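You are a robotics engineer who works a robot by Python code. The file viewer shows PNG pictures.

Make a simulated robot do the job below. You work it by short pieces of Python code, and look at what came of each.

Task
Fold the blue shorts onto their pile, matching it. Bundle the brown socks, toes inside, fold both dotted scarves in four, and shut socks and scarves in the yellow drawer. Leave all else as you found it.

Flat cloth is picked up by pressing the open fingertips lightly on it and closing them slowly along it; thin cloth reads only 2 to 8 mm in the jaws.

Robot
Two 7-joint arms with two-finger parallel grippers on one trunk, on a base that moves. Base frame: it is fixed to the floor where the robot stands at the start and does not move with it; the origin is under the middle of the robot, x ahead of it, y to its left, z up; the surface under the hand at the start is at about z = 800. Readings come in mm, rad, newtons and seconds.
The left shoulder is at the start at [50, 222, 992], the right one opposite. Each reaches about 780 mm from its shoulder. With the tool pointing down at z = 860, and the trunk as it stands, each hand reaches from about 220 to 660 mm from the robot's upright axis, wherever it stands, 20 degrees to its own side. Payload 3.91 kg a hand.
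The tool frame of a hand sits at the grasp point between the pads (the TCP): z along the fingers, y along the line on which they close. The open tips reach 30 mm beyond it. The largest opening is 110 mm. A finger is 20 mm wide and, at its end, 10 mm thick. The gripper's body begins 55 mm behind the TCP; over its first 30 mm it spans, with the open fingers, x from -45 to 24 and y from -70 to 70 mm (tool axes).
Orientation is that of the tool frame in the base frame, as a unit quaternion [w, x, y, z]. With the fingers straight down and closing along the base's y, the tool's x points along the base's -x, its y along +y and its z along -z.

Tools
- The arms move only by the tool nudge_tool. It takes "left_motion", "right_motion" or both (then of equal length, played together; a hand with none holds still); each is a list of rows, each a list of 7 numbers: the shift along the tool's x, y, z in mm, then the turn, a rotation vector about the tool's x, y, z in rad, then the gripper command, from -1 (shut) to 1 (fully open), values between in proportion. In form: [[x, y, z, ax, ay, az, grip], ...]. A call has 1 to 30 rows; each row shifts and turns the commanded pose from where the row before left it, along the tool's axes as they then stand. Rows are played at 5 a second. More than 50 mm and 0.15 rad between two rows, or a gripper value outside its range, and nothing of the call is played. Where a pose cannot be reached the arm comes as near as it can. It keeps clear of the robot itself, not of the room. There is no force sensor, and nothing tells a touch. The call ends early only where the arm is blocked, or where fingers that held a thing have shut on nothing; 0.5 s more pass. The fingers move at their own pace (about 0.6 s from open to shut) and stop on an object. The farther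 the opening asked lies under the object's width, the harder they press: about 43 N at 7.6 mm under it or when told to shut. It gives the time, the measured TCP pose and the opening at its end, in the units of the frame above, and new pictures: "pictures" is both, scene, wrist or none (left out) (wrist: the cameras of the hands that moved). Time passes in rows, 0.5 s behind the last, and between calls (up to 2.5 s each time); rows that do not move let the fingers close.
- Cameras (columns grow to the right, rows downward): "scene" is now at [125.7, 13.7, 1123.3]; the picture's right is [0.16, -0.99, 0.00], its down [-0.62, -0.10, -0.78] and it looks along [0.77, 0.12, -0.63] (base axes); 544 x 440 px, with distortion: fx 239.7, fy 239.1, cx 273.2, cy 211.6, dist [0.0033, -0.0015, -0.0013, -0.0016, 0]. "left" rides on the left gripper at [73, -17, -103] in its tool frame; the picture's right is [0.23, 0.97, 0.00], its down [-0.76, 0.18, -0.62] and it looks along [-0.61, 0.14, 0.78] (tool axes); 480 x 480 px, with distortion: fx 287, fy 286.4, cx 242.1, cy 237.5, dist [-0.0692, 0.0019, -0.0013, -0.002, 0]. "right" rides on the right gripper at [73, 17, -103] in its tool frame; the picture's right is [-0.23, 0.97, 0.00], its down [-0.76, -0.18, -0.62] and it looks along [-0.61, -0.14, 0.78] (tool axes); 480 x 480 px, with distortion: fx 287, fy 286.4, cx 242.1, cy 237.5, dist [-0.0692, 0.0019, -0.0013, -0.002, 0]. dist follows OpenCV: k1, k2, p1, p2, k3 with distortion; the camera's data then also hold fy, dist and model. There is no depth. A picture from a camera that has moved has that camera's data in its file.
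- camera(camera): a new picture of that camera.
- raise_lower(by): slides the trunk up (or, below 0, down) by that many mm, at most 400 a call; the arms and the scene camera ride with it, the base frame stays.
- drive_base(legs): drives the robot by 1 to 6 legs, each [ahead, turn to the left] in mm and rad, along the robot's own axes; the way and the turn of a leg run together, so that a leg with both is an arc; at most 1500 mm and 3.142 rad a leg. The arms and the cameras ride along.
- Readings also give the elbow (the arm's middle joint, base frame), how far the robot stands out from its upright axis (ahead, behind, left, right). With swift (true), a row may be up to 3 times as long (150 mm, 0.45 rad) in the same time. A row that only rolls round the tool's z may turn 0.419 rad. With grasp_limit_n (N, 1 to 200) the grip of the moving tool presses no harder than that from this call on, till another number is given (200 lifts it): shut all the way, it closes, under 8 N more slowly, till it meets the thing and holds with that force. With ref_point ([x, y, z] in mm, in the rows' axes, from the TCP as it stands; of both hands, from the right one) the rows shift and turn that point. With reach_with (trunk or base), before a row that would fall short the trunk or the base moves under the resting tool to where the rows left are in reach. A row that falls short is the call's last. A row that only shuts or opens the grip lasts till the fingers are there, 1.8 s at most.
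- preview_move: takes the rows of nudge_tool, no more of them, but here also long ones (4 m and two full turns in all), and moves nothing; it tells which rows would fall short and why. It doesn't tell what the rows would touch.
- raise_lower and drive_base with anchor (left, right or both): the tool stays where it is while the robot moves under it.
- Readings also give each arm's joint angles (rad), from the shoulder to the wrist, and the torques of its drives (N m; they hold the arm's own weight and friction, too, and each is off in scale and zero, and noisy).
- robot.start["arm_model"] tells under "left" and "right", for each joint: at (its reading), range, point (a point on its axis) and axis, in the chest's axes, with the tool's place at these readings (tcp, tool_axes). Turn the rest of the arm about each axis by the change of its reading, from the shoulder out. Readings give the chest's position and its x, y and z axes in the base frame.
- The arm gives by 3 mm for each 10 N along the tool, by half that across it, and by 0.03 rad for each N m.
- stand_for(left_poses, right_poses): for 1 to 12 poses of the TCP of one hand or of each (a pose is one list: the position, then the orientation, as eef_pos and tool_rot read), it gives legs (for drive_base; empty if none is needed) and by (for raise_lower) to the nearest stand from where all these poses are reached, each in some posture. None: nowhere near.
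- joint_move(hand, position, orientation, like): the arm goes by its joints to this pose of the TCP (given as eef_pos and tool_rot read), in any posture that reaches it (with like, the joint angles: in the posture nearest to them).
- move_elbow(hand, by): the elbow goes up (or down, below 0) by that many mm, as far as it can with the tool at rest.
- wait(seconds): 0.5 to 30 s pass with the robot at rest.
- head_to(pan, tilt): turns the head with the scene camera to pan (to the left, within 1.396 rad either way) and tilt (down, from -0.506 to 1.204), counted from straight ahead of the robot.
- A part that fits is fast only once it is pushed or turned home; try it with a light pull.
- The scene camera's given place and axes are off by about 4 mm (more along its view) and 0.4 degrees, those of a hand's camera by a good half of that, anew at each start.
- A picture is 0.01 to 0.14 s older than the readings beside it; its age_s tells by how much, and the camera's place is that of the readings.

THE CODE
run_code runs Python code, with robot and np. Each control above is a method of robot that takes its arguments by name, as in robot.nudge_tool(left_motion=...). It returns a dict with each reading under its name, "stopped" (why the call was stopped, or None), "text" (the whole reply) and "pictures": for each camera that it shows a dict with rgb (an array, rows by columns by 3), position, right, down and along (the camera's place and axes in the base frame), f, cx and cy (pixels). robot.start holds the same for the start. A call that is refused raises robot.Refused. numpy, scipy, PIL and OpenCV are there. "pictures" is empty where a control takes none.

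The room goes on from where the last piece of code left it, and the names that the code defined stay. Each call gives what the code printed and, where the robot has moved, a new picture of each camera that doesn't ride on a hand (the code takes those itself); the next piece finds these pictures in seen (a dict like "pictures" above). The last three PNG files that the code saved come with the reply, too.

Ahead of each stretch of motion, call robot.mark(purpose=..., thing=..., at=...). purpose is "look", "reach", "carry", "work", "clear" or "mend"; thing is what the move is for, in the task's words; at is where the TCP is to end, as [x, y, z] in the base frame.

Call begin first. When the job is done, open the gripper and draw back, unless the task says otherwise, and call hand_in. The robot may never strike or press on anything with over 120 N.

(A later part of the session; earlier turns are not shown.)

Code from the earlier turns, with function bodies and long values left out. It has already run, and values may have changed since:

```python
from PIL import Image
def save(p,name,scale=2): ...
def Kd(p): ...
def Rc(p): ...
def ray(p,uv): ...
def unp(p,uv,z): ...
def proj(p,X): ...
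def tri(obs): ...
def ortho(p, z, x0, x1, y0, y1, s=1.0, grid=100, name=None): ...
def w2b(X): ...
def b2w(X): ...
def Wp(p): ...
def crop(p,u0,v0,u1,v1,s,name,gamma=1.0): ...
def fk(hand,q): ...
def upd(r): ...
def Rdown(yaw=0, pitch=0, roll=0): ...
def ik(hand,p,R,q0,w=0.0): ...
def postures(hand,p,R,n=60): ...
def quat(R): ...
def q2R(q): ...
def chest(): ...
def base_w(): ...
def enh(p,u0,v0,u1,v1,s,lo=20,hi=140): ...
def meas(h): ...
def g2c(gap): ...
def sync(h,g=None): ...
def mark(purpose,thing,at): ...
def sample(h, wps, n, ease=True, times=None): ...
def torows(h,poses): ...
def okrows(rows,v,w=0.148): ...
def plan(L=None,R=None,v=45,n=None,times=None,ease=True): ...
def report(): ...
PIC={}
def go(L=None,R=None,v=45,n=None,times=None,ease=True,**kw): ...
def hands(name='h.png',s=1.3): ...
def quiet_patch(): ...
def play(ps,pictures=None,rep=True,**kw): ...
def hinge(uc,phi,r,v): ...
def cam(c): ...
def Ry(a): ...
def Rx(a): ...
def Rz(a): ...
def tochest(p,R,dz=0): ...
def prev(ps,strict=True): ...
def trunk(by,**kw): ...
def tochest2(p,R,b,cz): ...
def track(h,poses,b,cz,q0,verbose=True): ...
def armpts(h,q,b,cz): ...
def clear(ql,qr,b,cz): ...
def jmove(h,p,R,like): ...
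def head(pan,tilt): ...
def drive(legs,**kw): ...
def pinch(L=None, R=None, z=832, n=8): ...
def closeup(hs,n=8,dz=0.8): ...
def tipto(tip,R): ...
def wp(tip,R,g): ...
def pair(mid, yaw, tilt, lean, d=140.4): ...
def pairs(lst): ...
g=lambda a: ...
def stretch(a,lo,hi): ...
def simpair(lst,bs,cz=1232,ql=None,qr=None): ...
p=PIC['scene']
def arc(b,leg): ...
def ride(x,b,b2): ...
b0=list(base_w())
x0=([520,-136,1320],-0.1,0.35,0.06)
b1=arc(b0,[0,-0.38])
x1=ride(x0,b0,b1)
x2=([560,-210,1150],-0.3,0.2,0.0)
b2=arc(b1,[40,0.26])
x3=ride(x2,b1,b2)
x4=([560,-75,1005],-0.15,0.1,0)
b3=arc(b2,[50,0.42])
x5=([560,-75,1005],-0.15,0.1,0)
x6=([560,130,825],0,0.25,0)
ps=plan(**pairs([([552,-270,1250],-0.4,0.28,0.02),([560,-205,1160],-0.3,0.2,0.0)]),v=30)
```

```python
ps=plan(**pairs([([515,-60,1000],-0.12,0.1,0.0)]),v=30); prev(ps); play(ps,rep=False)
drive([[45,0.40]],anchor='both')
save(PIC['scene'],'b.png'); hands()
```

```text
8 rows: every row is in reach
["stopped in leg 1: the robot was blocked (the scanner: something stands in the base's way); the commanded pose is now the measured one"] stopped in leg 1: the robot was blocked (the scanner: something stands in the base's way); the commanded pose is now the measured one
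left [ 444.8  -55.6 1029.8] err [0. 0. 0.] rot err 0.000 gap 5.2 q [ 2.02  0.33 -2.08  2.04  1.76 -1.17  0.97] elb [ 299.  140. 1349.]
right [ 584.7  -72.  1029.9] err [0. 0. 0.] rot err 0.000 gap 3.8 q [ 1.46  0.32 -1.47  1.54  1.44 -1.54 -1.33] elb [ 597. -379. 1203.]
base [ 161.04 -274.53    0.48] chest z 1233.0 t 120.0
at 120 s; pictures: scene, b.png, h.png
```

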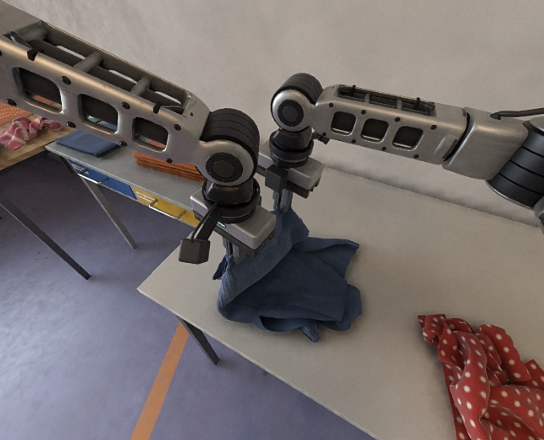

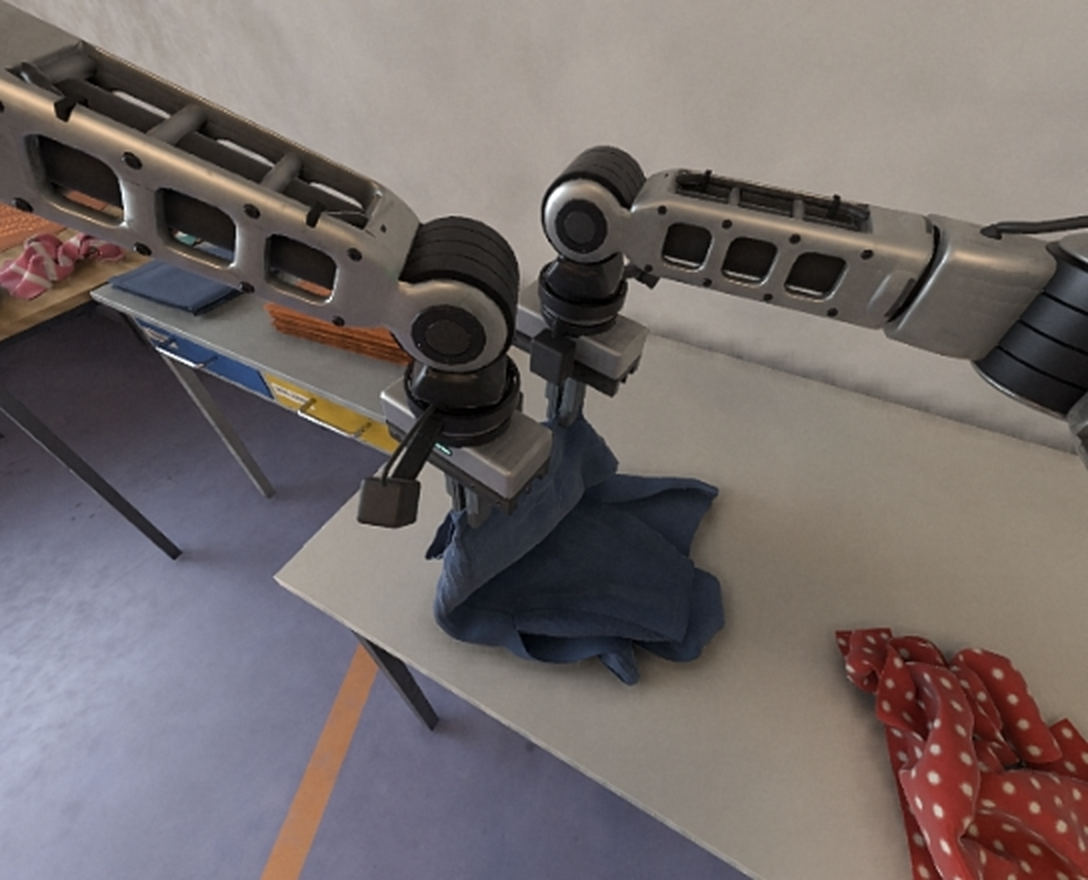

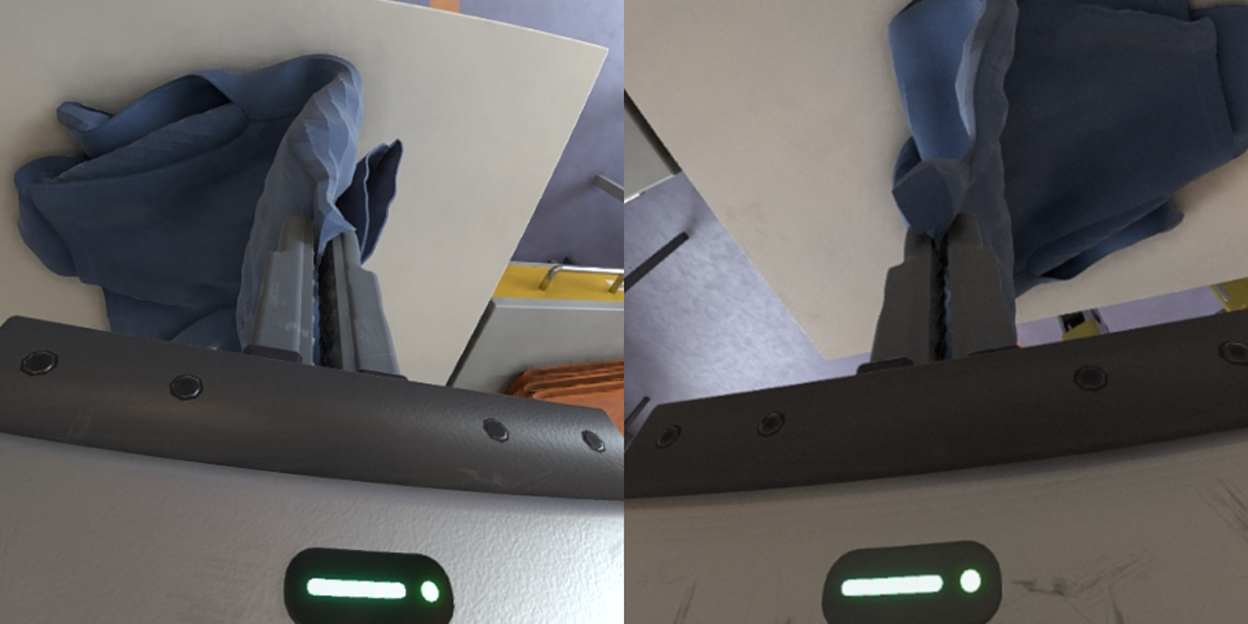

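```python
b3=arc(list(base_w()),[-25,0.3]); print(b3)
simpair([([515,-60,1000],-0.12,0.1,0.0),([575,100,830],0,0.3,0)],[b3,b3]);
drive([[-25,0.3]],anchor='both')
ps=plan(**pairs([([530,15,930],-0.08,0.2,0.0),([575,100,835],0,0.3,0.0)]),v=25)
if prev(ps,strict=False): play(ps)
p=cam('scene'); save(p,'a.png'); ortho(p,812,300,900,-450,250,1.4,name='b.png'); hands()
```

```text
[np.float64(140.9933168811916), np.float64(-289.2994599942898), np.float64(0.7849999999999999)]
left [ 445.  -55. 1030.] [ 1.91  0.01 -1.97  1.66  1.82 -1.23  0.64] m 0.41 e 0.0 0.00 elb [ 231.   92. 1325.] wr [ 443.  -74. 1219.]
right [ 584.  -71. 1030.] [ 1.44  0.72 -1.44  1.75  1.45 -1.54 -1.22] m 0.47 e 0.0 0.00 elb [ 628. -375. 1203.] wr [ 582.  -90. 1219.]
   clear 44
left [505.  91. 859.] [ 1.48 -0.13 -2.25  0.96  1.59 -1.08  0.4 ] m 0.27 e 0.0 0.00 elb [ 263.   71. 1194.] wr [ 505.   35. 1040.]
right [645.  91. 859.] [ 1.19  0.08 -1.44  0.51  1.42 -1.01 -1.96] m 0.48 e 0.1 0.00 elb [ 534. -218. 1125.] wr [ 645.   35. 1040.]
   clear 37
left [ 444.4  -54.7 1029.4] err [0. 0. 0.] rot err 0.000 gap 5.2 q [ 1.91  0.01 -1.96  1.67  1.8  -1.23  0.66] elb [ 232.   95. 1325.]
right [ 584.5  -71.  1030.1] err [0. 0. 0.] rot err 0.000 gap 3.8 q [ 1.42  0.73 -1.42  1.76  1.43 -1.55 -1.23] elb [ 627. -374. 1200.]
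base [ 142.42 -289.92    0.78] chest z 1233.3 t 123.5
12 rows: every row is in reach
left [504.5  91.4 863.8] err [-0.3  0.3  0.1] rot err 0.007 gap 5.2 q [ 1.46 -0.09 -2.16  0.98  1.5  -1.12  0.41] elb [ 257.   81. 1190.]
right [644.6  91.5 863.5] err [-0.6  0.4 -0.2] rot err 0.006 gap 3.8 q [ 1.18  0.1  -1.39  0.55  1.36 -1.03 -1.95] elb [ 536. -221. 1124.]
base [ 142.32 -289.94    0.78] chest z 1233.1 t 126.7
at 127 s; pictures: scene, a.png, b.png, h.png
```

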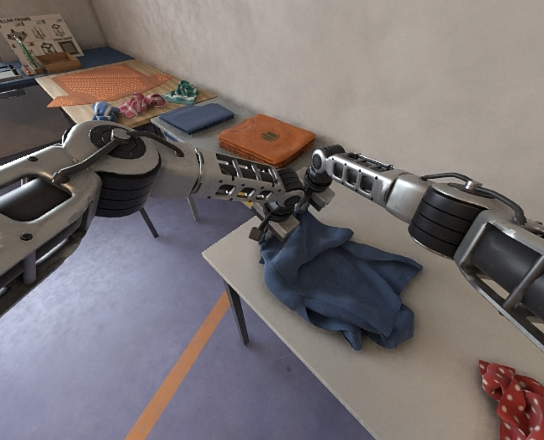

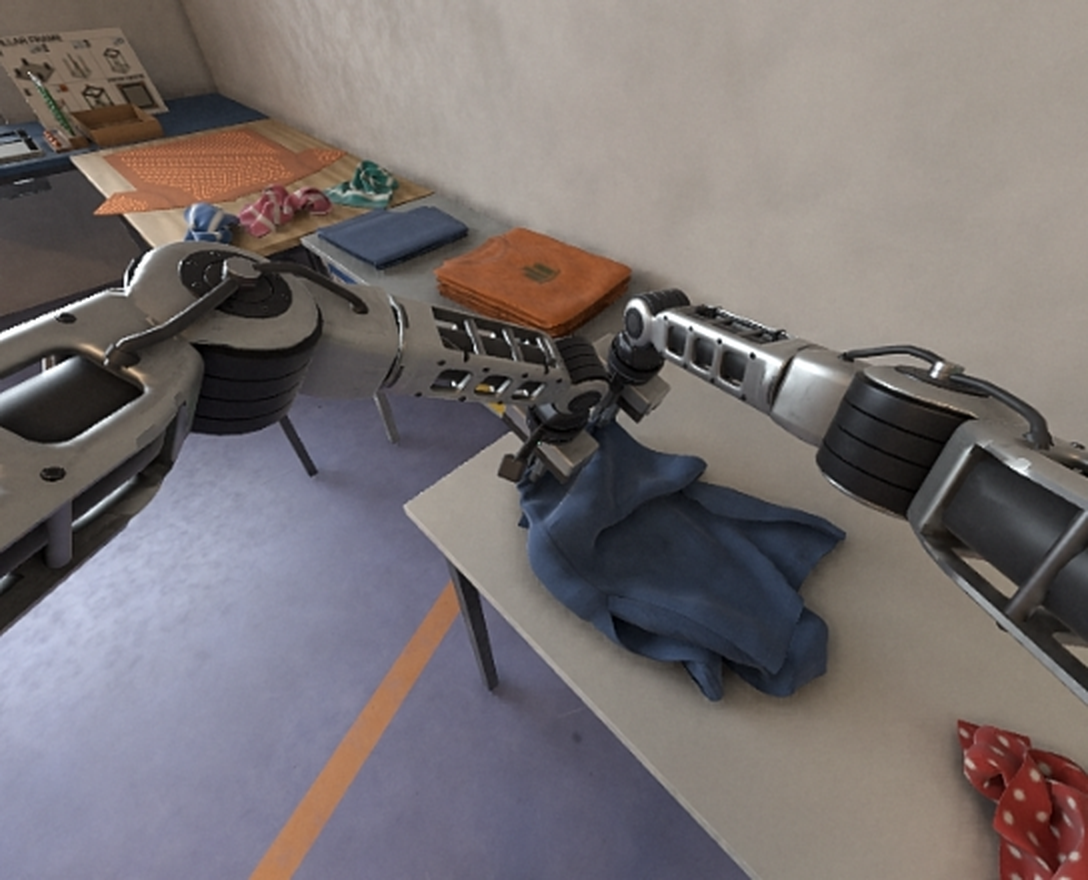

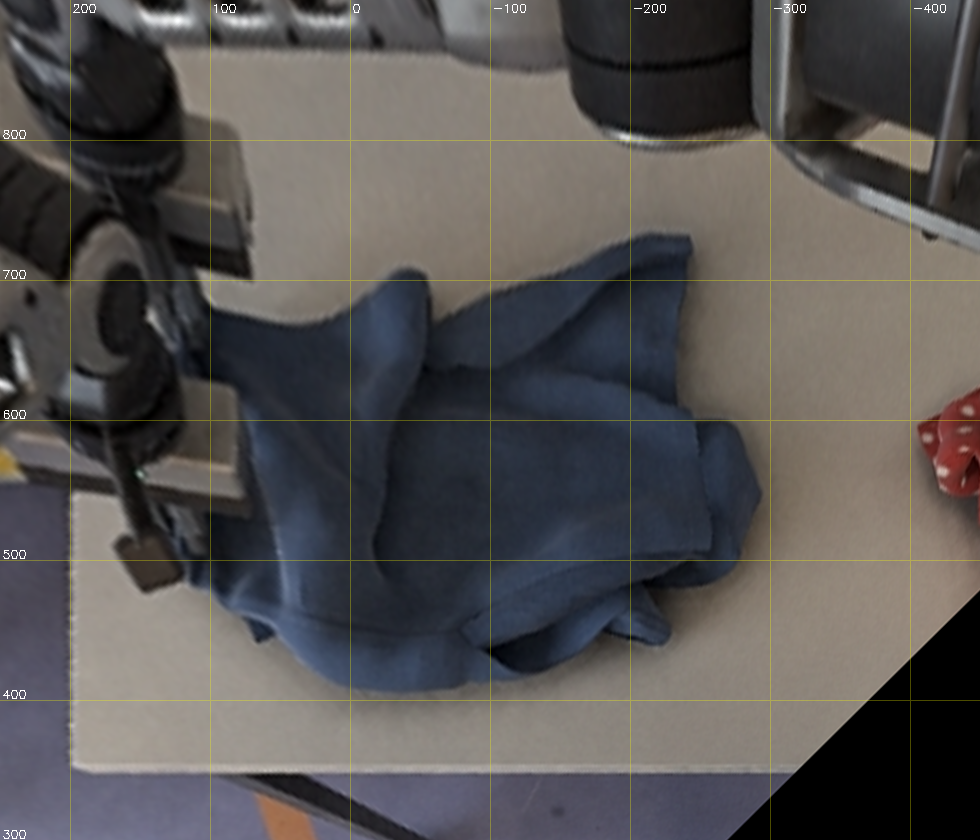

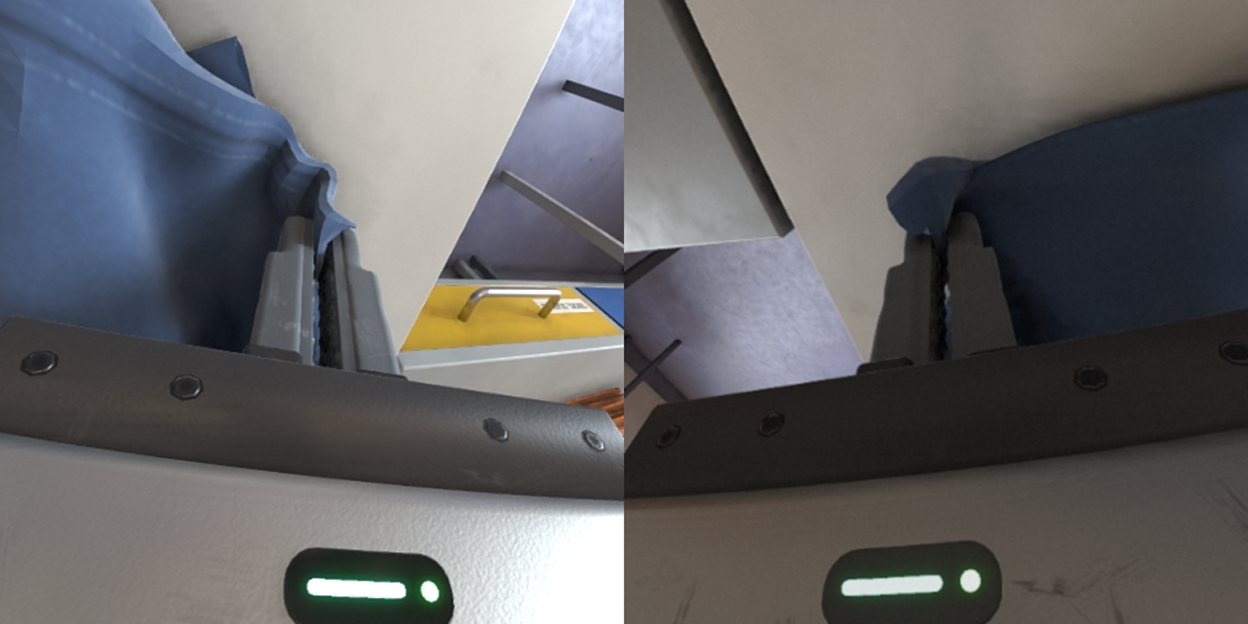

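```python
mark("clear","blue shorts",[600,60,950])
W=pairs([([575,112,828],0,0.4,0.0),([572,135,845],0,0.52,0.0),([545,90,930],-0.1,0.3,0.0)])
for k in W: W[k]=[(p,R,44) for p,R,g in W[k]]
ps=plan(**W,n=10,times=[3,5,9]); prev(ps); play(ps,rep=False)
mark("mend","blue shorts",[715,-225,900])
drive([[0,-0.35],[35,-0.18]])
p=PIC['scene']; save(p,'a.png'); ortho(p,812,300,900,-450,250,1.4,name='b.png'); hands()
```

```text
10 rows: every row is in reach
left [ 649.3 -118.5  958.9] err [0. 0. 0.] rot err 0.000 gap 44.1 q [ 1.63  0.13 -1.97  1.4   1.41 -1.31  0.43] elb [ 448.   47. 1243.]
right [ 763.  -201.5  958.4] err [0. 0. 0.] rot err 0.000 gap 43.8 q [ 1.31  0.34 -1.43  1.13  1.3  -1.21 -1.48] elb [ 567. -484. 1162.]
base [ 173.36 -272.36    0.25] chest z 1233.5 t 131.9
at 132 s; pictures: scene, a.png, b.png, h.png
```

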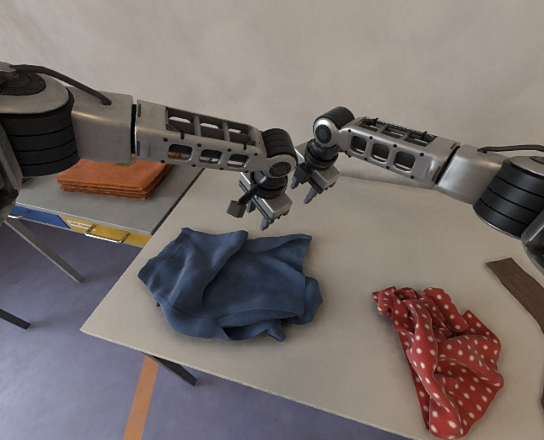

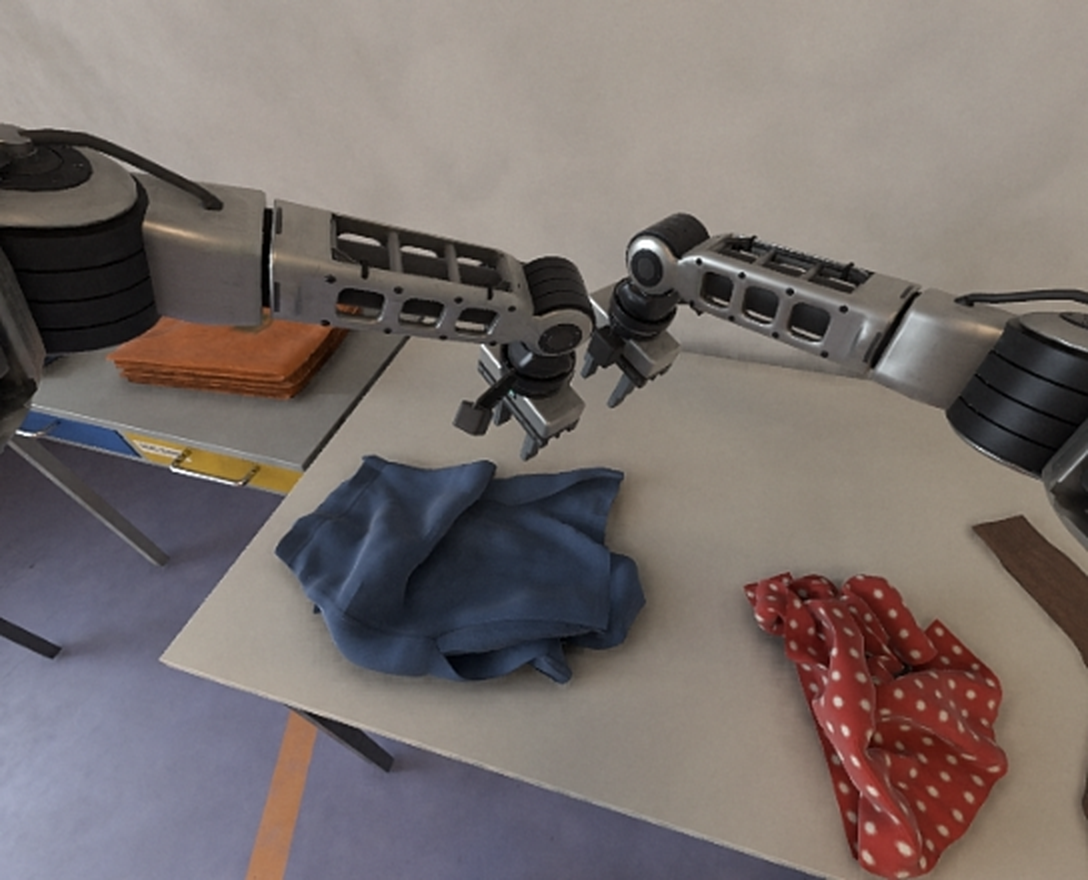

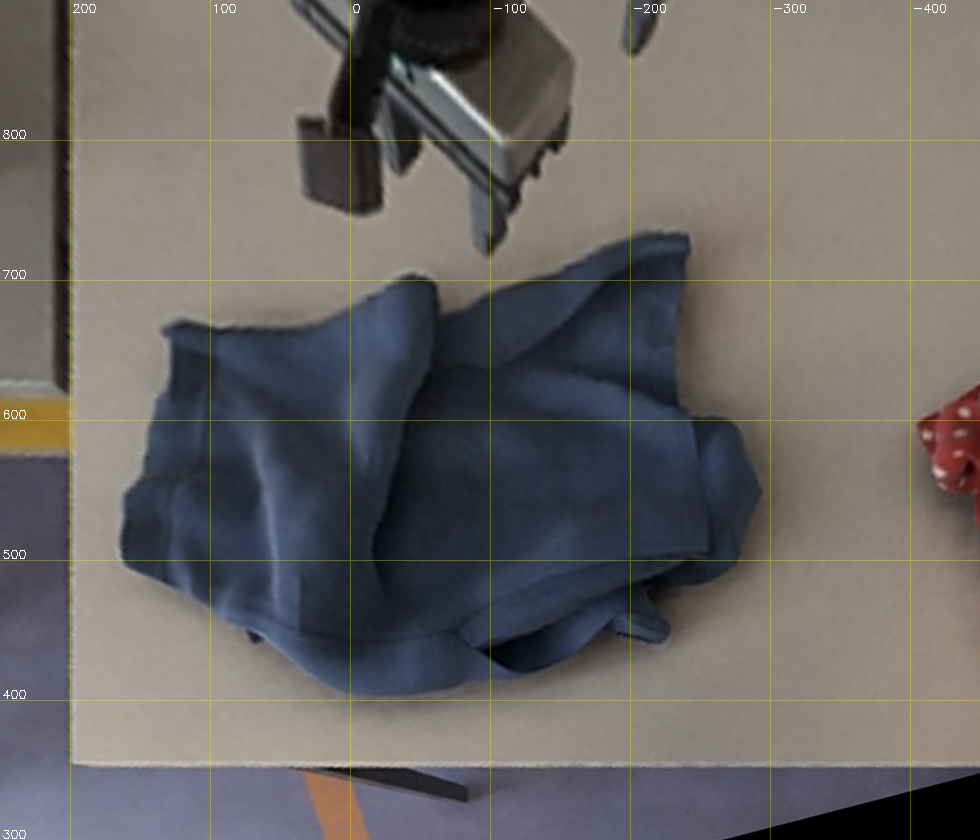

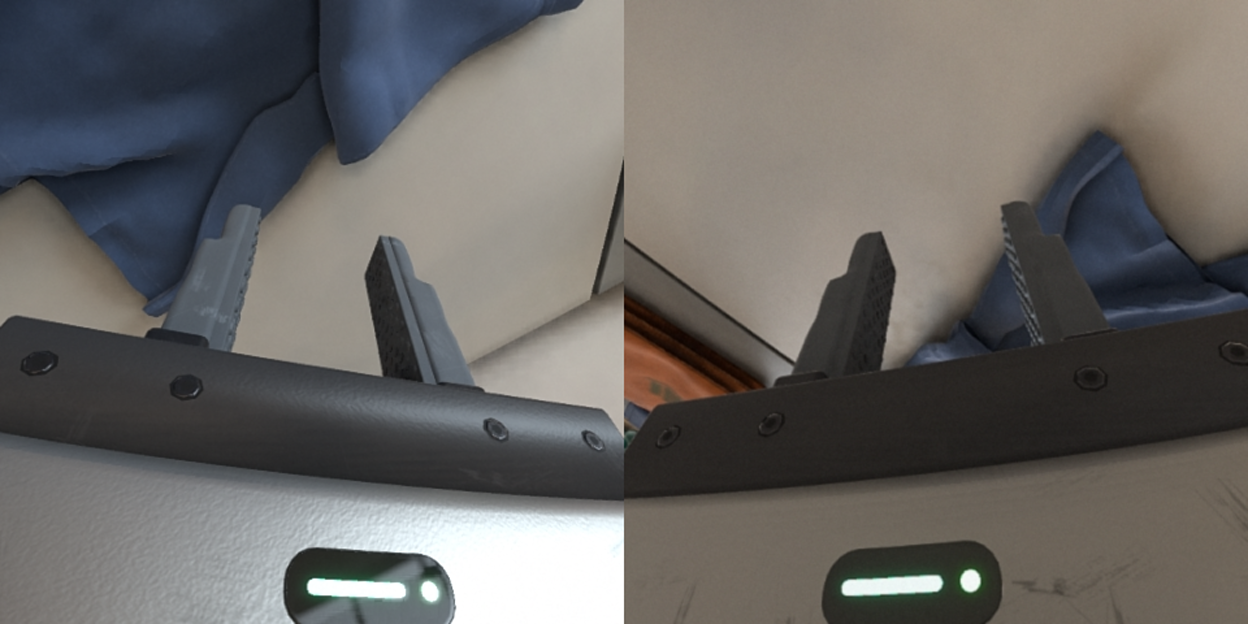

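```python
RL=Rdown(-np.pi/2); RR=Rdown(np.pi/2+0.25)
ps=plan(L=[([645,90,915],RL,60),([648,108,878],None,None)],R=[([720,-215,915],RR,60),([716,-218,878],None,None)],times=[3,4]); prev(ps); play(ps)
hands()
a=ortho(PIC['left'],815,560,760,0,200,3,grid=50); b=ortho(PIC['right'],812,620,820,-320,-120,3,grid=50); Image.fromarray(g(np.hstack([a,b])) if callable(g) else np.hstack([a,b])).save('a.png')
```

```text
11 rows: every row is in reach
left [647.5 107.9 878.2] err [-0.5 -0.1  0.2] rot err 0.003 gap 60.2 q [ 1.43  0.52 -1.94  1.    1.71 -1.13 -1.35] elb [ 387.  147. 1188.]
right [ 716.6 -218.6  877.9] err [ 0.6 -0.6 -0.1] rot err 0.003 gap 60.2 q [ 1.2   0.21 -1.48  0.98  1.26 -1.38 -0.79] elb [ 555. -450. 1128.]
base [ 173.54 -272.23    0.25] chest z 1233.5 t 134.5
at 134 s; pictures: scene, h.png, a.png
```

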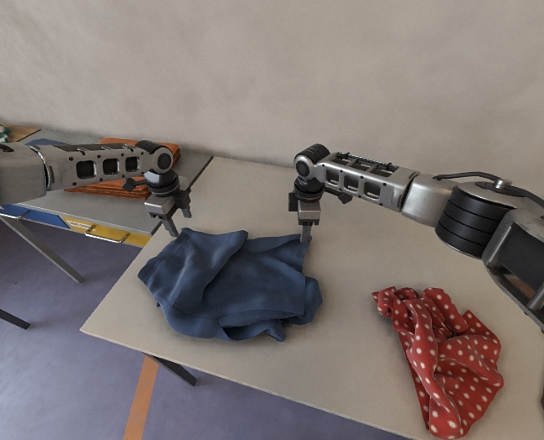

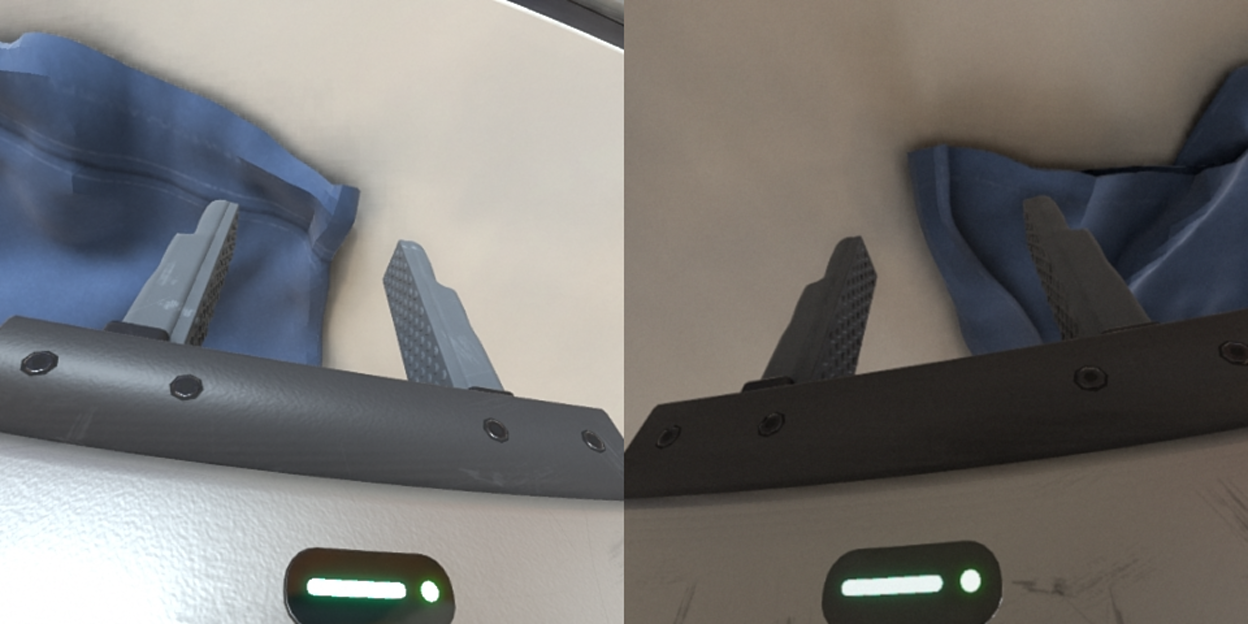

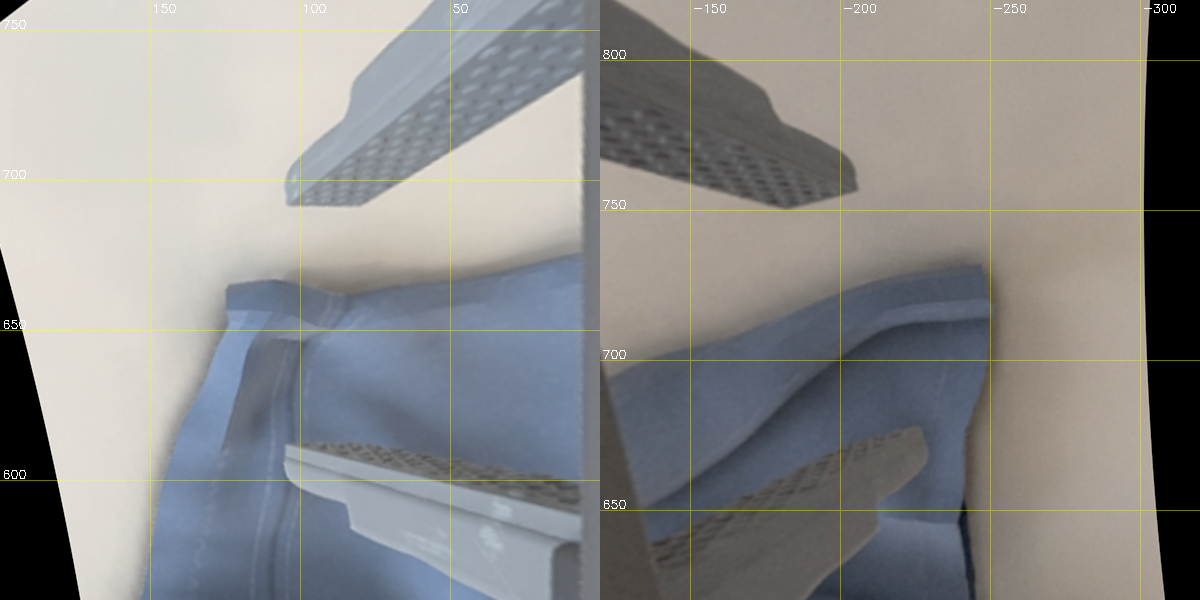

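```python
gam=g
pinch(L=(645,107),R=(712,-222),z=831.5)
closeup(['left','right'],n=7,dz=0.7)
hands('a.png')
go(L=[([625,115,900],None,None),([590,120,990],None,None)],R=[([700,-245,910],Rdown(np.pi/2+0.1),None),([640,-290,1050],None,None)],v=30)
p=cam('scene'); save(p,'b.png'); hands()
```

```text
{'left': array([-0.1, -0.3,  2.3]), 'right': array([ 0. , -0. ,  1.6])}
left [644.7 106.4 834.3] err [-0.3 -0.6  2.1] rot err 0.004 gap 5.2 q [ 1.32  0.46 -1.92  0.88  1.69 -1.08 -1.4 ] elb [ 392.  132. 1159.]
right [ 712.1 -222.3  833.8] err [ 0.1 -0.3  1.6] rot err 0.006 gap 5.2 q [ 1.12  0.18 -1.48  0.89  1.22 -1.3  -0.83] elb [ 545. -443. 1107.]
base [ 173.54 -272.23    0.25] chest z 1233.5 t 139.4
left [590.  120.7 990.2] err [0.  0.7 0.2] rot err 0.003 gap 4.9 q [ 1.7   0.81 -1.94  1.48  1.69 -1.31 -1.19] elb [ 324.  205. 1253.]
right [ 639.4 -290.  1049.6] err [-0.6  0.  -0.4] rot err 0.004 gap 4.2 q [ 1.41  0.61 -1.34  1.74  1.46 -1.73 -0.31] elb [ 561. -564. 1197.]
base [ 173.54 -272.23    0.25] chest z 1233.3 t 141.9
at 143 s; pictures: scene, a.png, b.png, h.png
```

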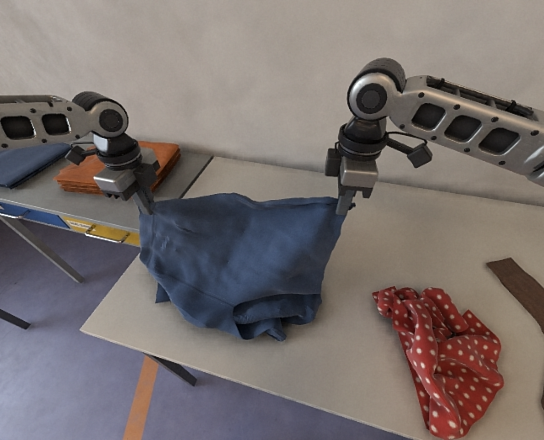

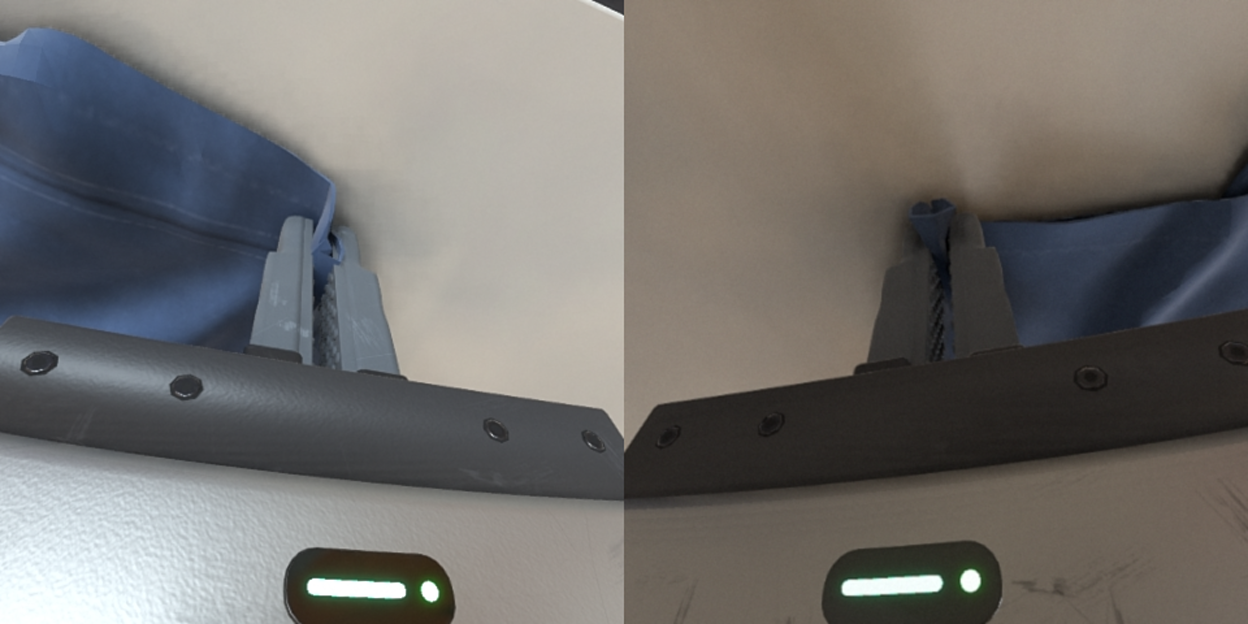

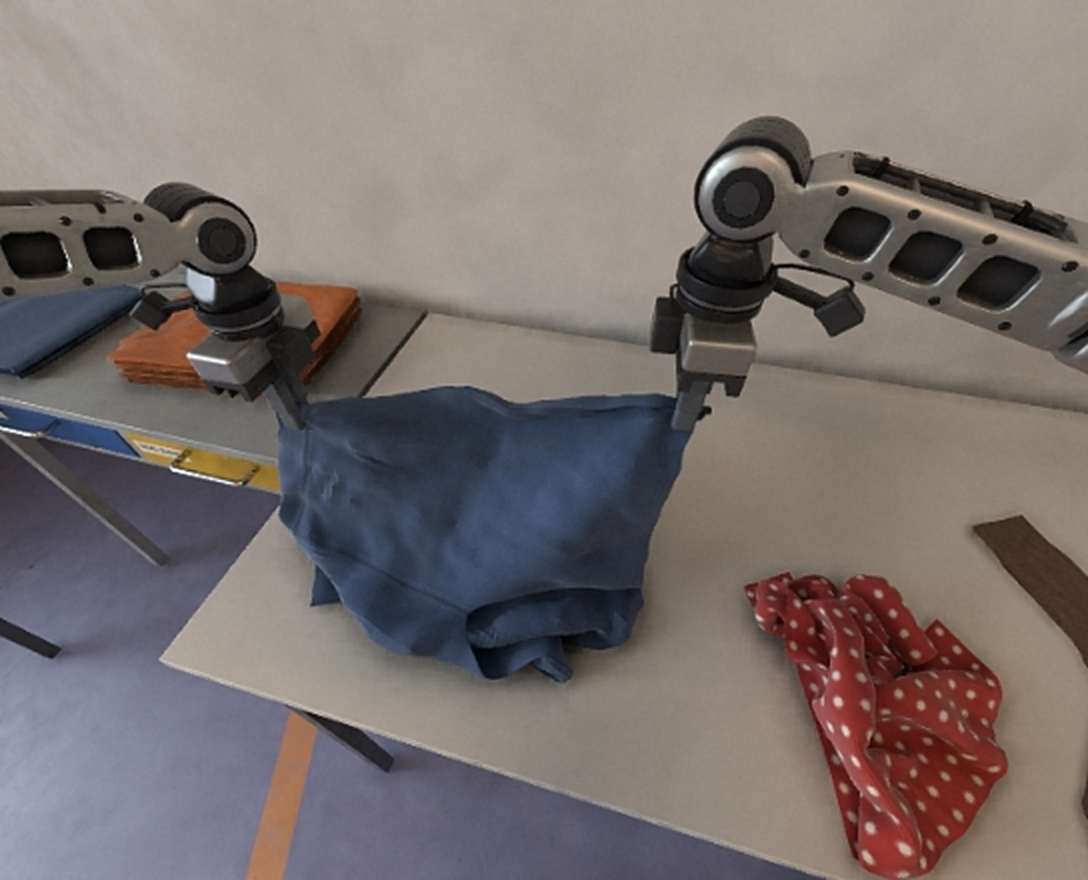

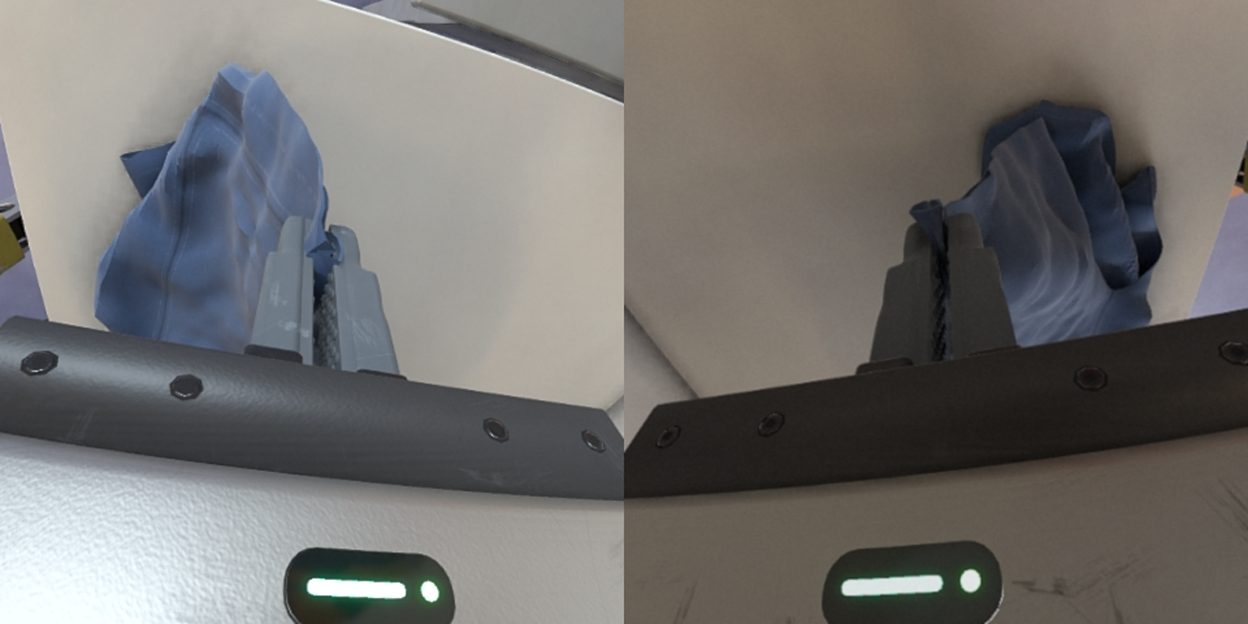

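```python
ps=plan(L=[([600,130,1060],Ry(-0.1)@RL,None),([700,135,1040],Ry(-0.2)@RL,None)],R=[([630,-292,1165],Ry(-0.2)@Rdown(np.pi/2),None),([765,-290,1135],Ry(-0.3)@Rdown(np.pi/2),None)],v=25,times=[1,2.3]); prev(ps); play(ps)
p=cam('scene'); save(p,'b.png'); hands(); ortho(p,812,300,900,-450,250,1.4,name='a.png')
```

```text
17 rows: every row is in reach
left [ 700.   135.  1040.1] err [-0.   0.   0.1] rot err 0.002 gap 4.9 q [ 1.68  0.59 -1.83  1.03  1.72 -1.25 -1.4 ] elb [ 376.  162. 1257.]
right [ 764.5 -289.5 1134.5] err [-0.5  0.5 -0.5] rot err 0.004 gap 3.8 q [ 1.67  0.52 -1.44  1.38  1.35 -1.62 -0.47] elb [ 569. -536. 1262.]
base [ 173.54 -272.23    0.25] chest z 1233.5 t 146.5
at 147 s; pictures: scene, b.png, h.png, a.png
```

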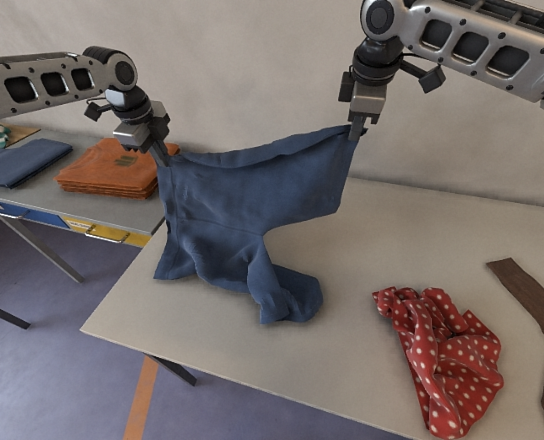

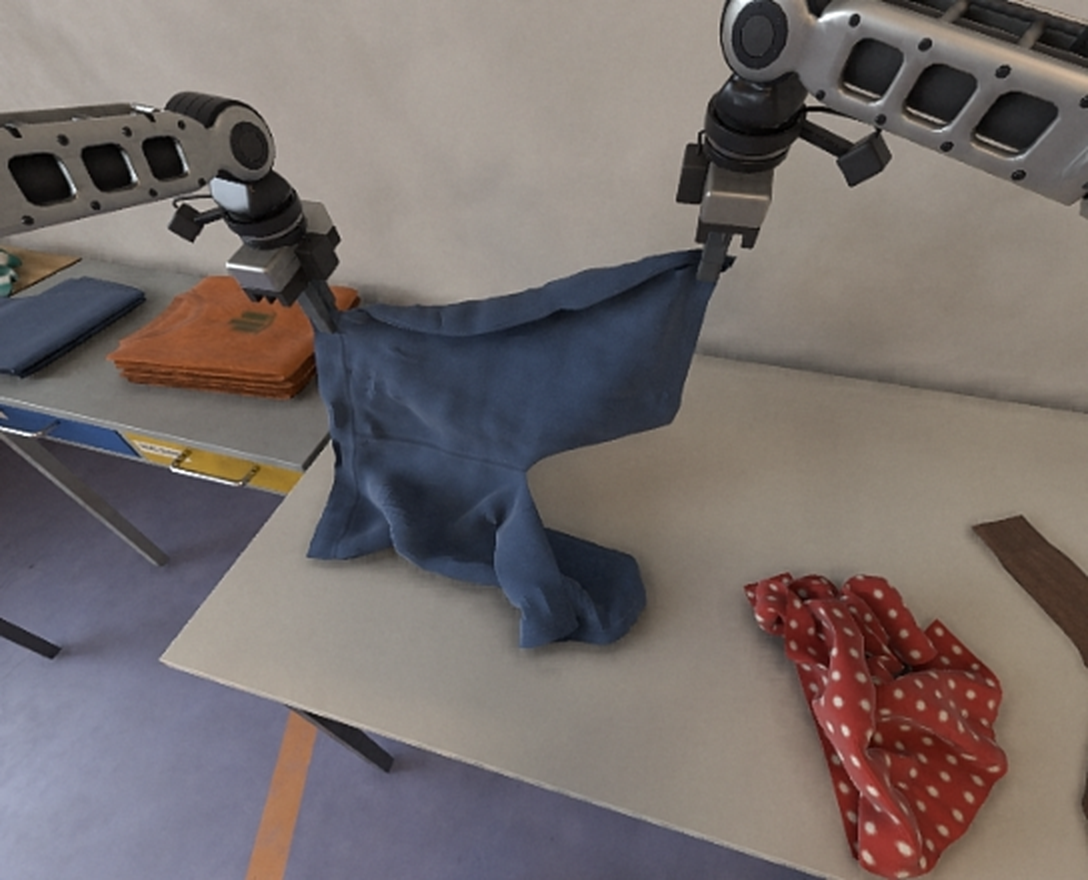

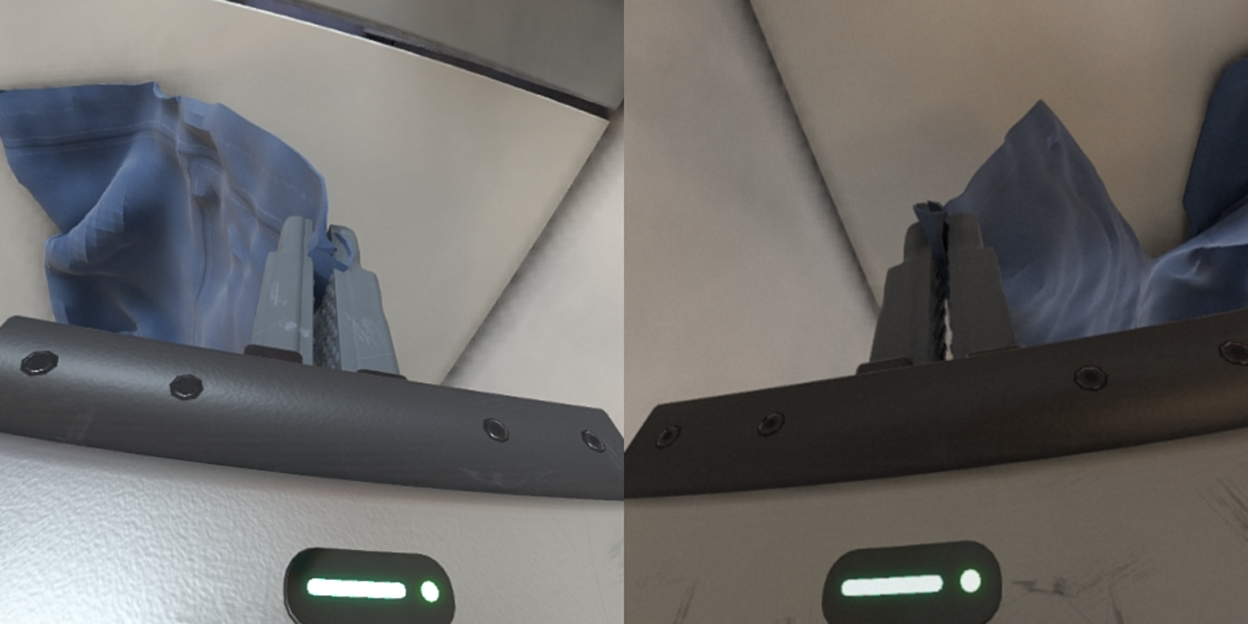

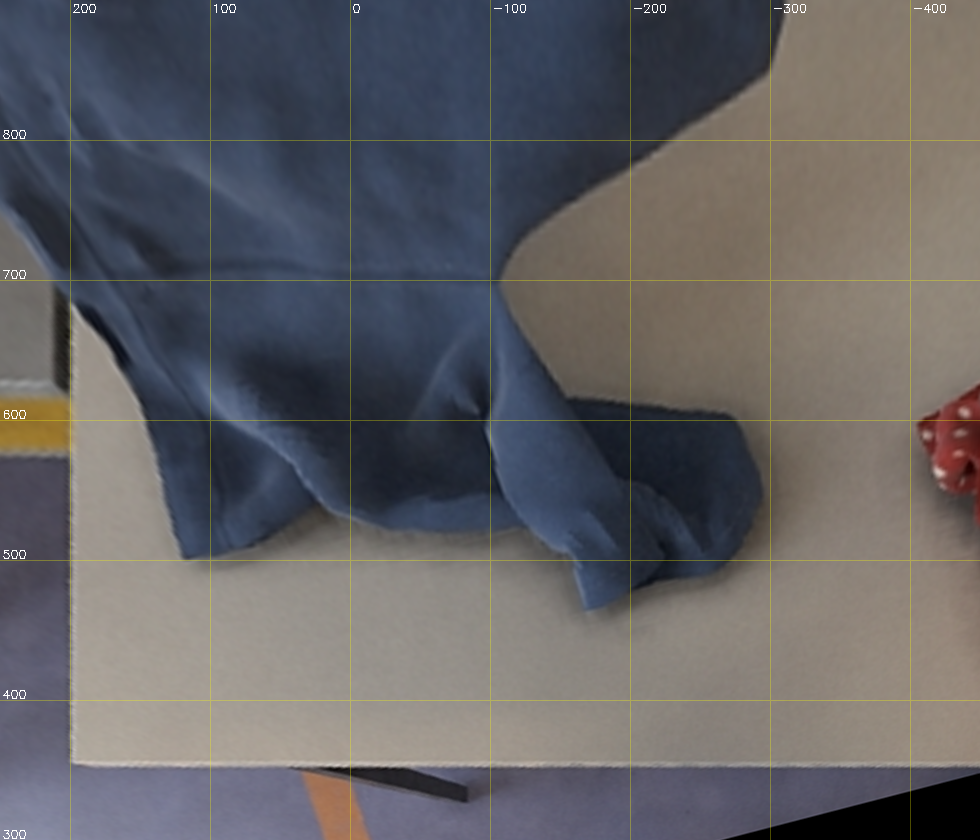

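```python
trunk(-150,anchor='both')
RRz=Rdown(np.pi/2)
ps=plan(L=[([675,135,965],Ry(-0.2)@RL,None),([735,135,890],Ry(-0.3)@RL,None),([772,135,843],Ry(-0.35)@RL,None)],
        R=[([735,-292,1055],Ry(-0.3)@RRz,None),([825,-292,935],Ry(-0.35)@RRz,None),([888,-292,843],Ry(-0.42)@RRz,None)],v=28,times=[1,2.3,3.4]); prev(ps); play(ps)
p=cam('scene'); save(p,'b.png'); hands(); ortho(p,812,400,1050,-450,250,1.4,name='a.png')
```

```text
left [ 699.7  134.4 1040.3] err [0. 0. 0.] rot err 0.000 gap 4.9 q [ 1.92  0.52 -1.78  0.88  1.81 -1.54 -1.48] elb [ 378.  142. 1174.]
right [ 764.3 -289.4 1135.2] err [0. 0. 0.] rot err 0.000 gap 3.8 q [ 1.94  0.38 -1.38  1.08  1.47 -1.84 -0.64] elb [ 555. -500. 1191.]
base [ 173.54 -272.23    0.25] chest z 1085.6 t 152.7
18 rows: every row is in reach
left [771.9 134.9 843.5] err [-0.1 -0.1  0.5] rot err 0.004 gap 4.9 q [ 1.51  0.33 -1.76  0.55  1.73 -1.07 -1.62] elb [ 423.  102. 1063.]
right [ 887.9 -293.3  842.5] err [-0.1 -1.3 -0.5] rot err 0.006 gap 3.8 q [ 1.43  0.24 -1.51  0.65  1.19 -1.16 -0.84] elb [ 572. -454. 1044.]
base [ 173.54 -272.23    0.25] chest z 1083.3 t 157.1
at 157 s; pictures: scene, b.png, h.png, a.png
```

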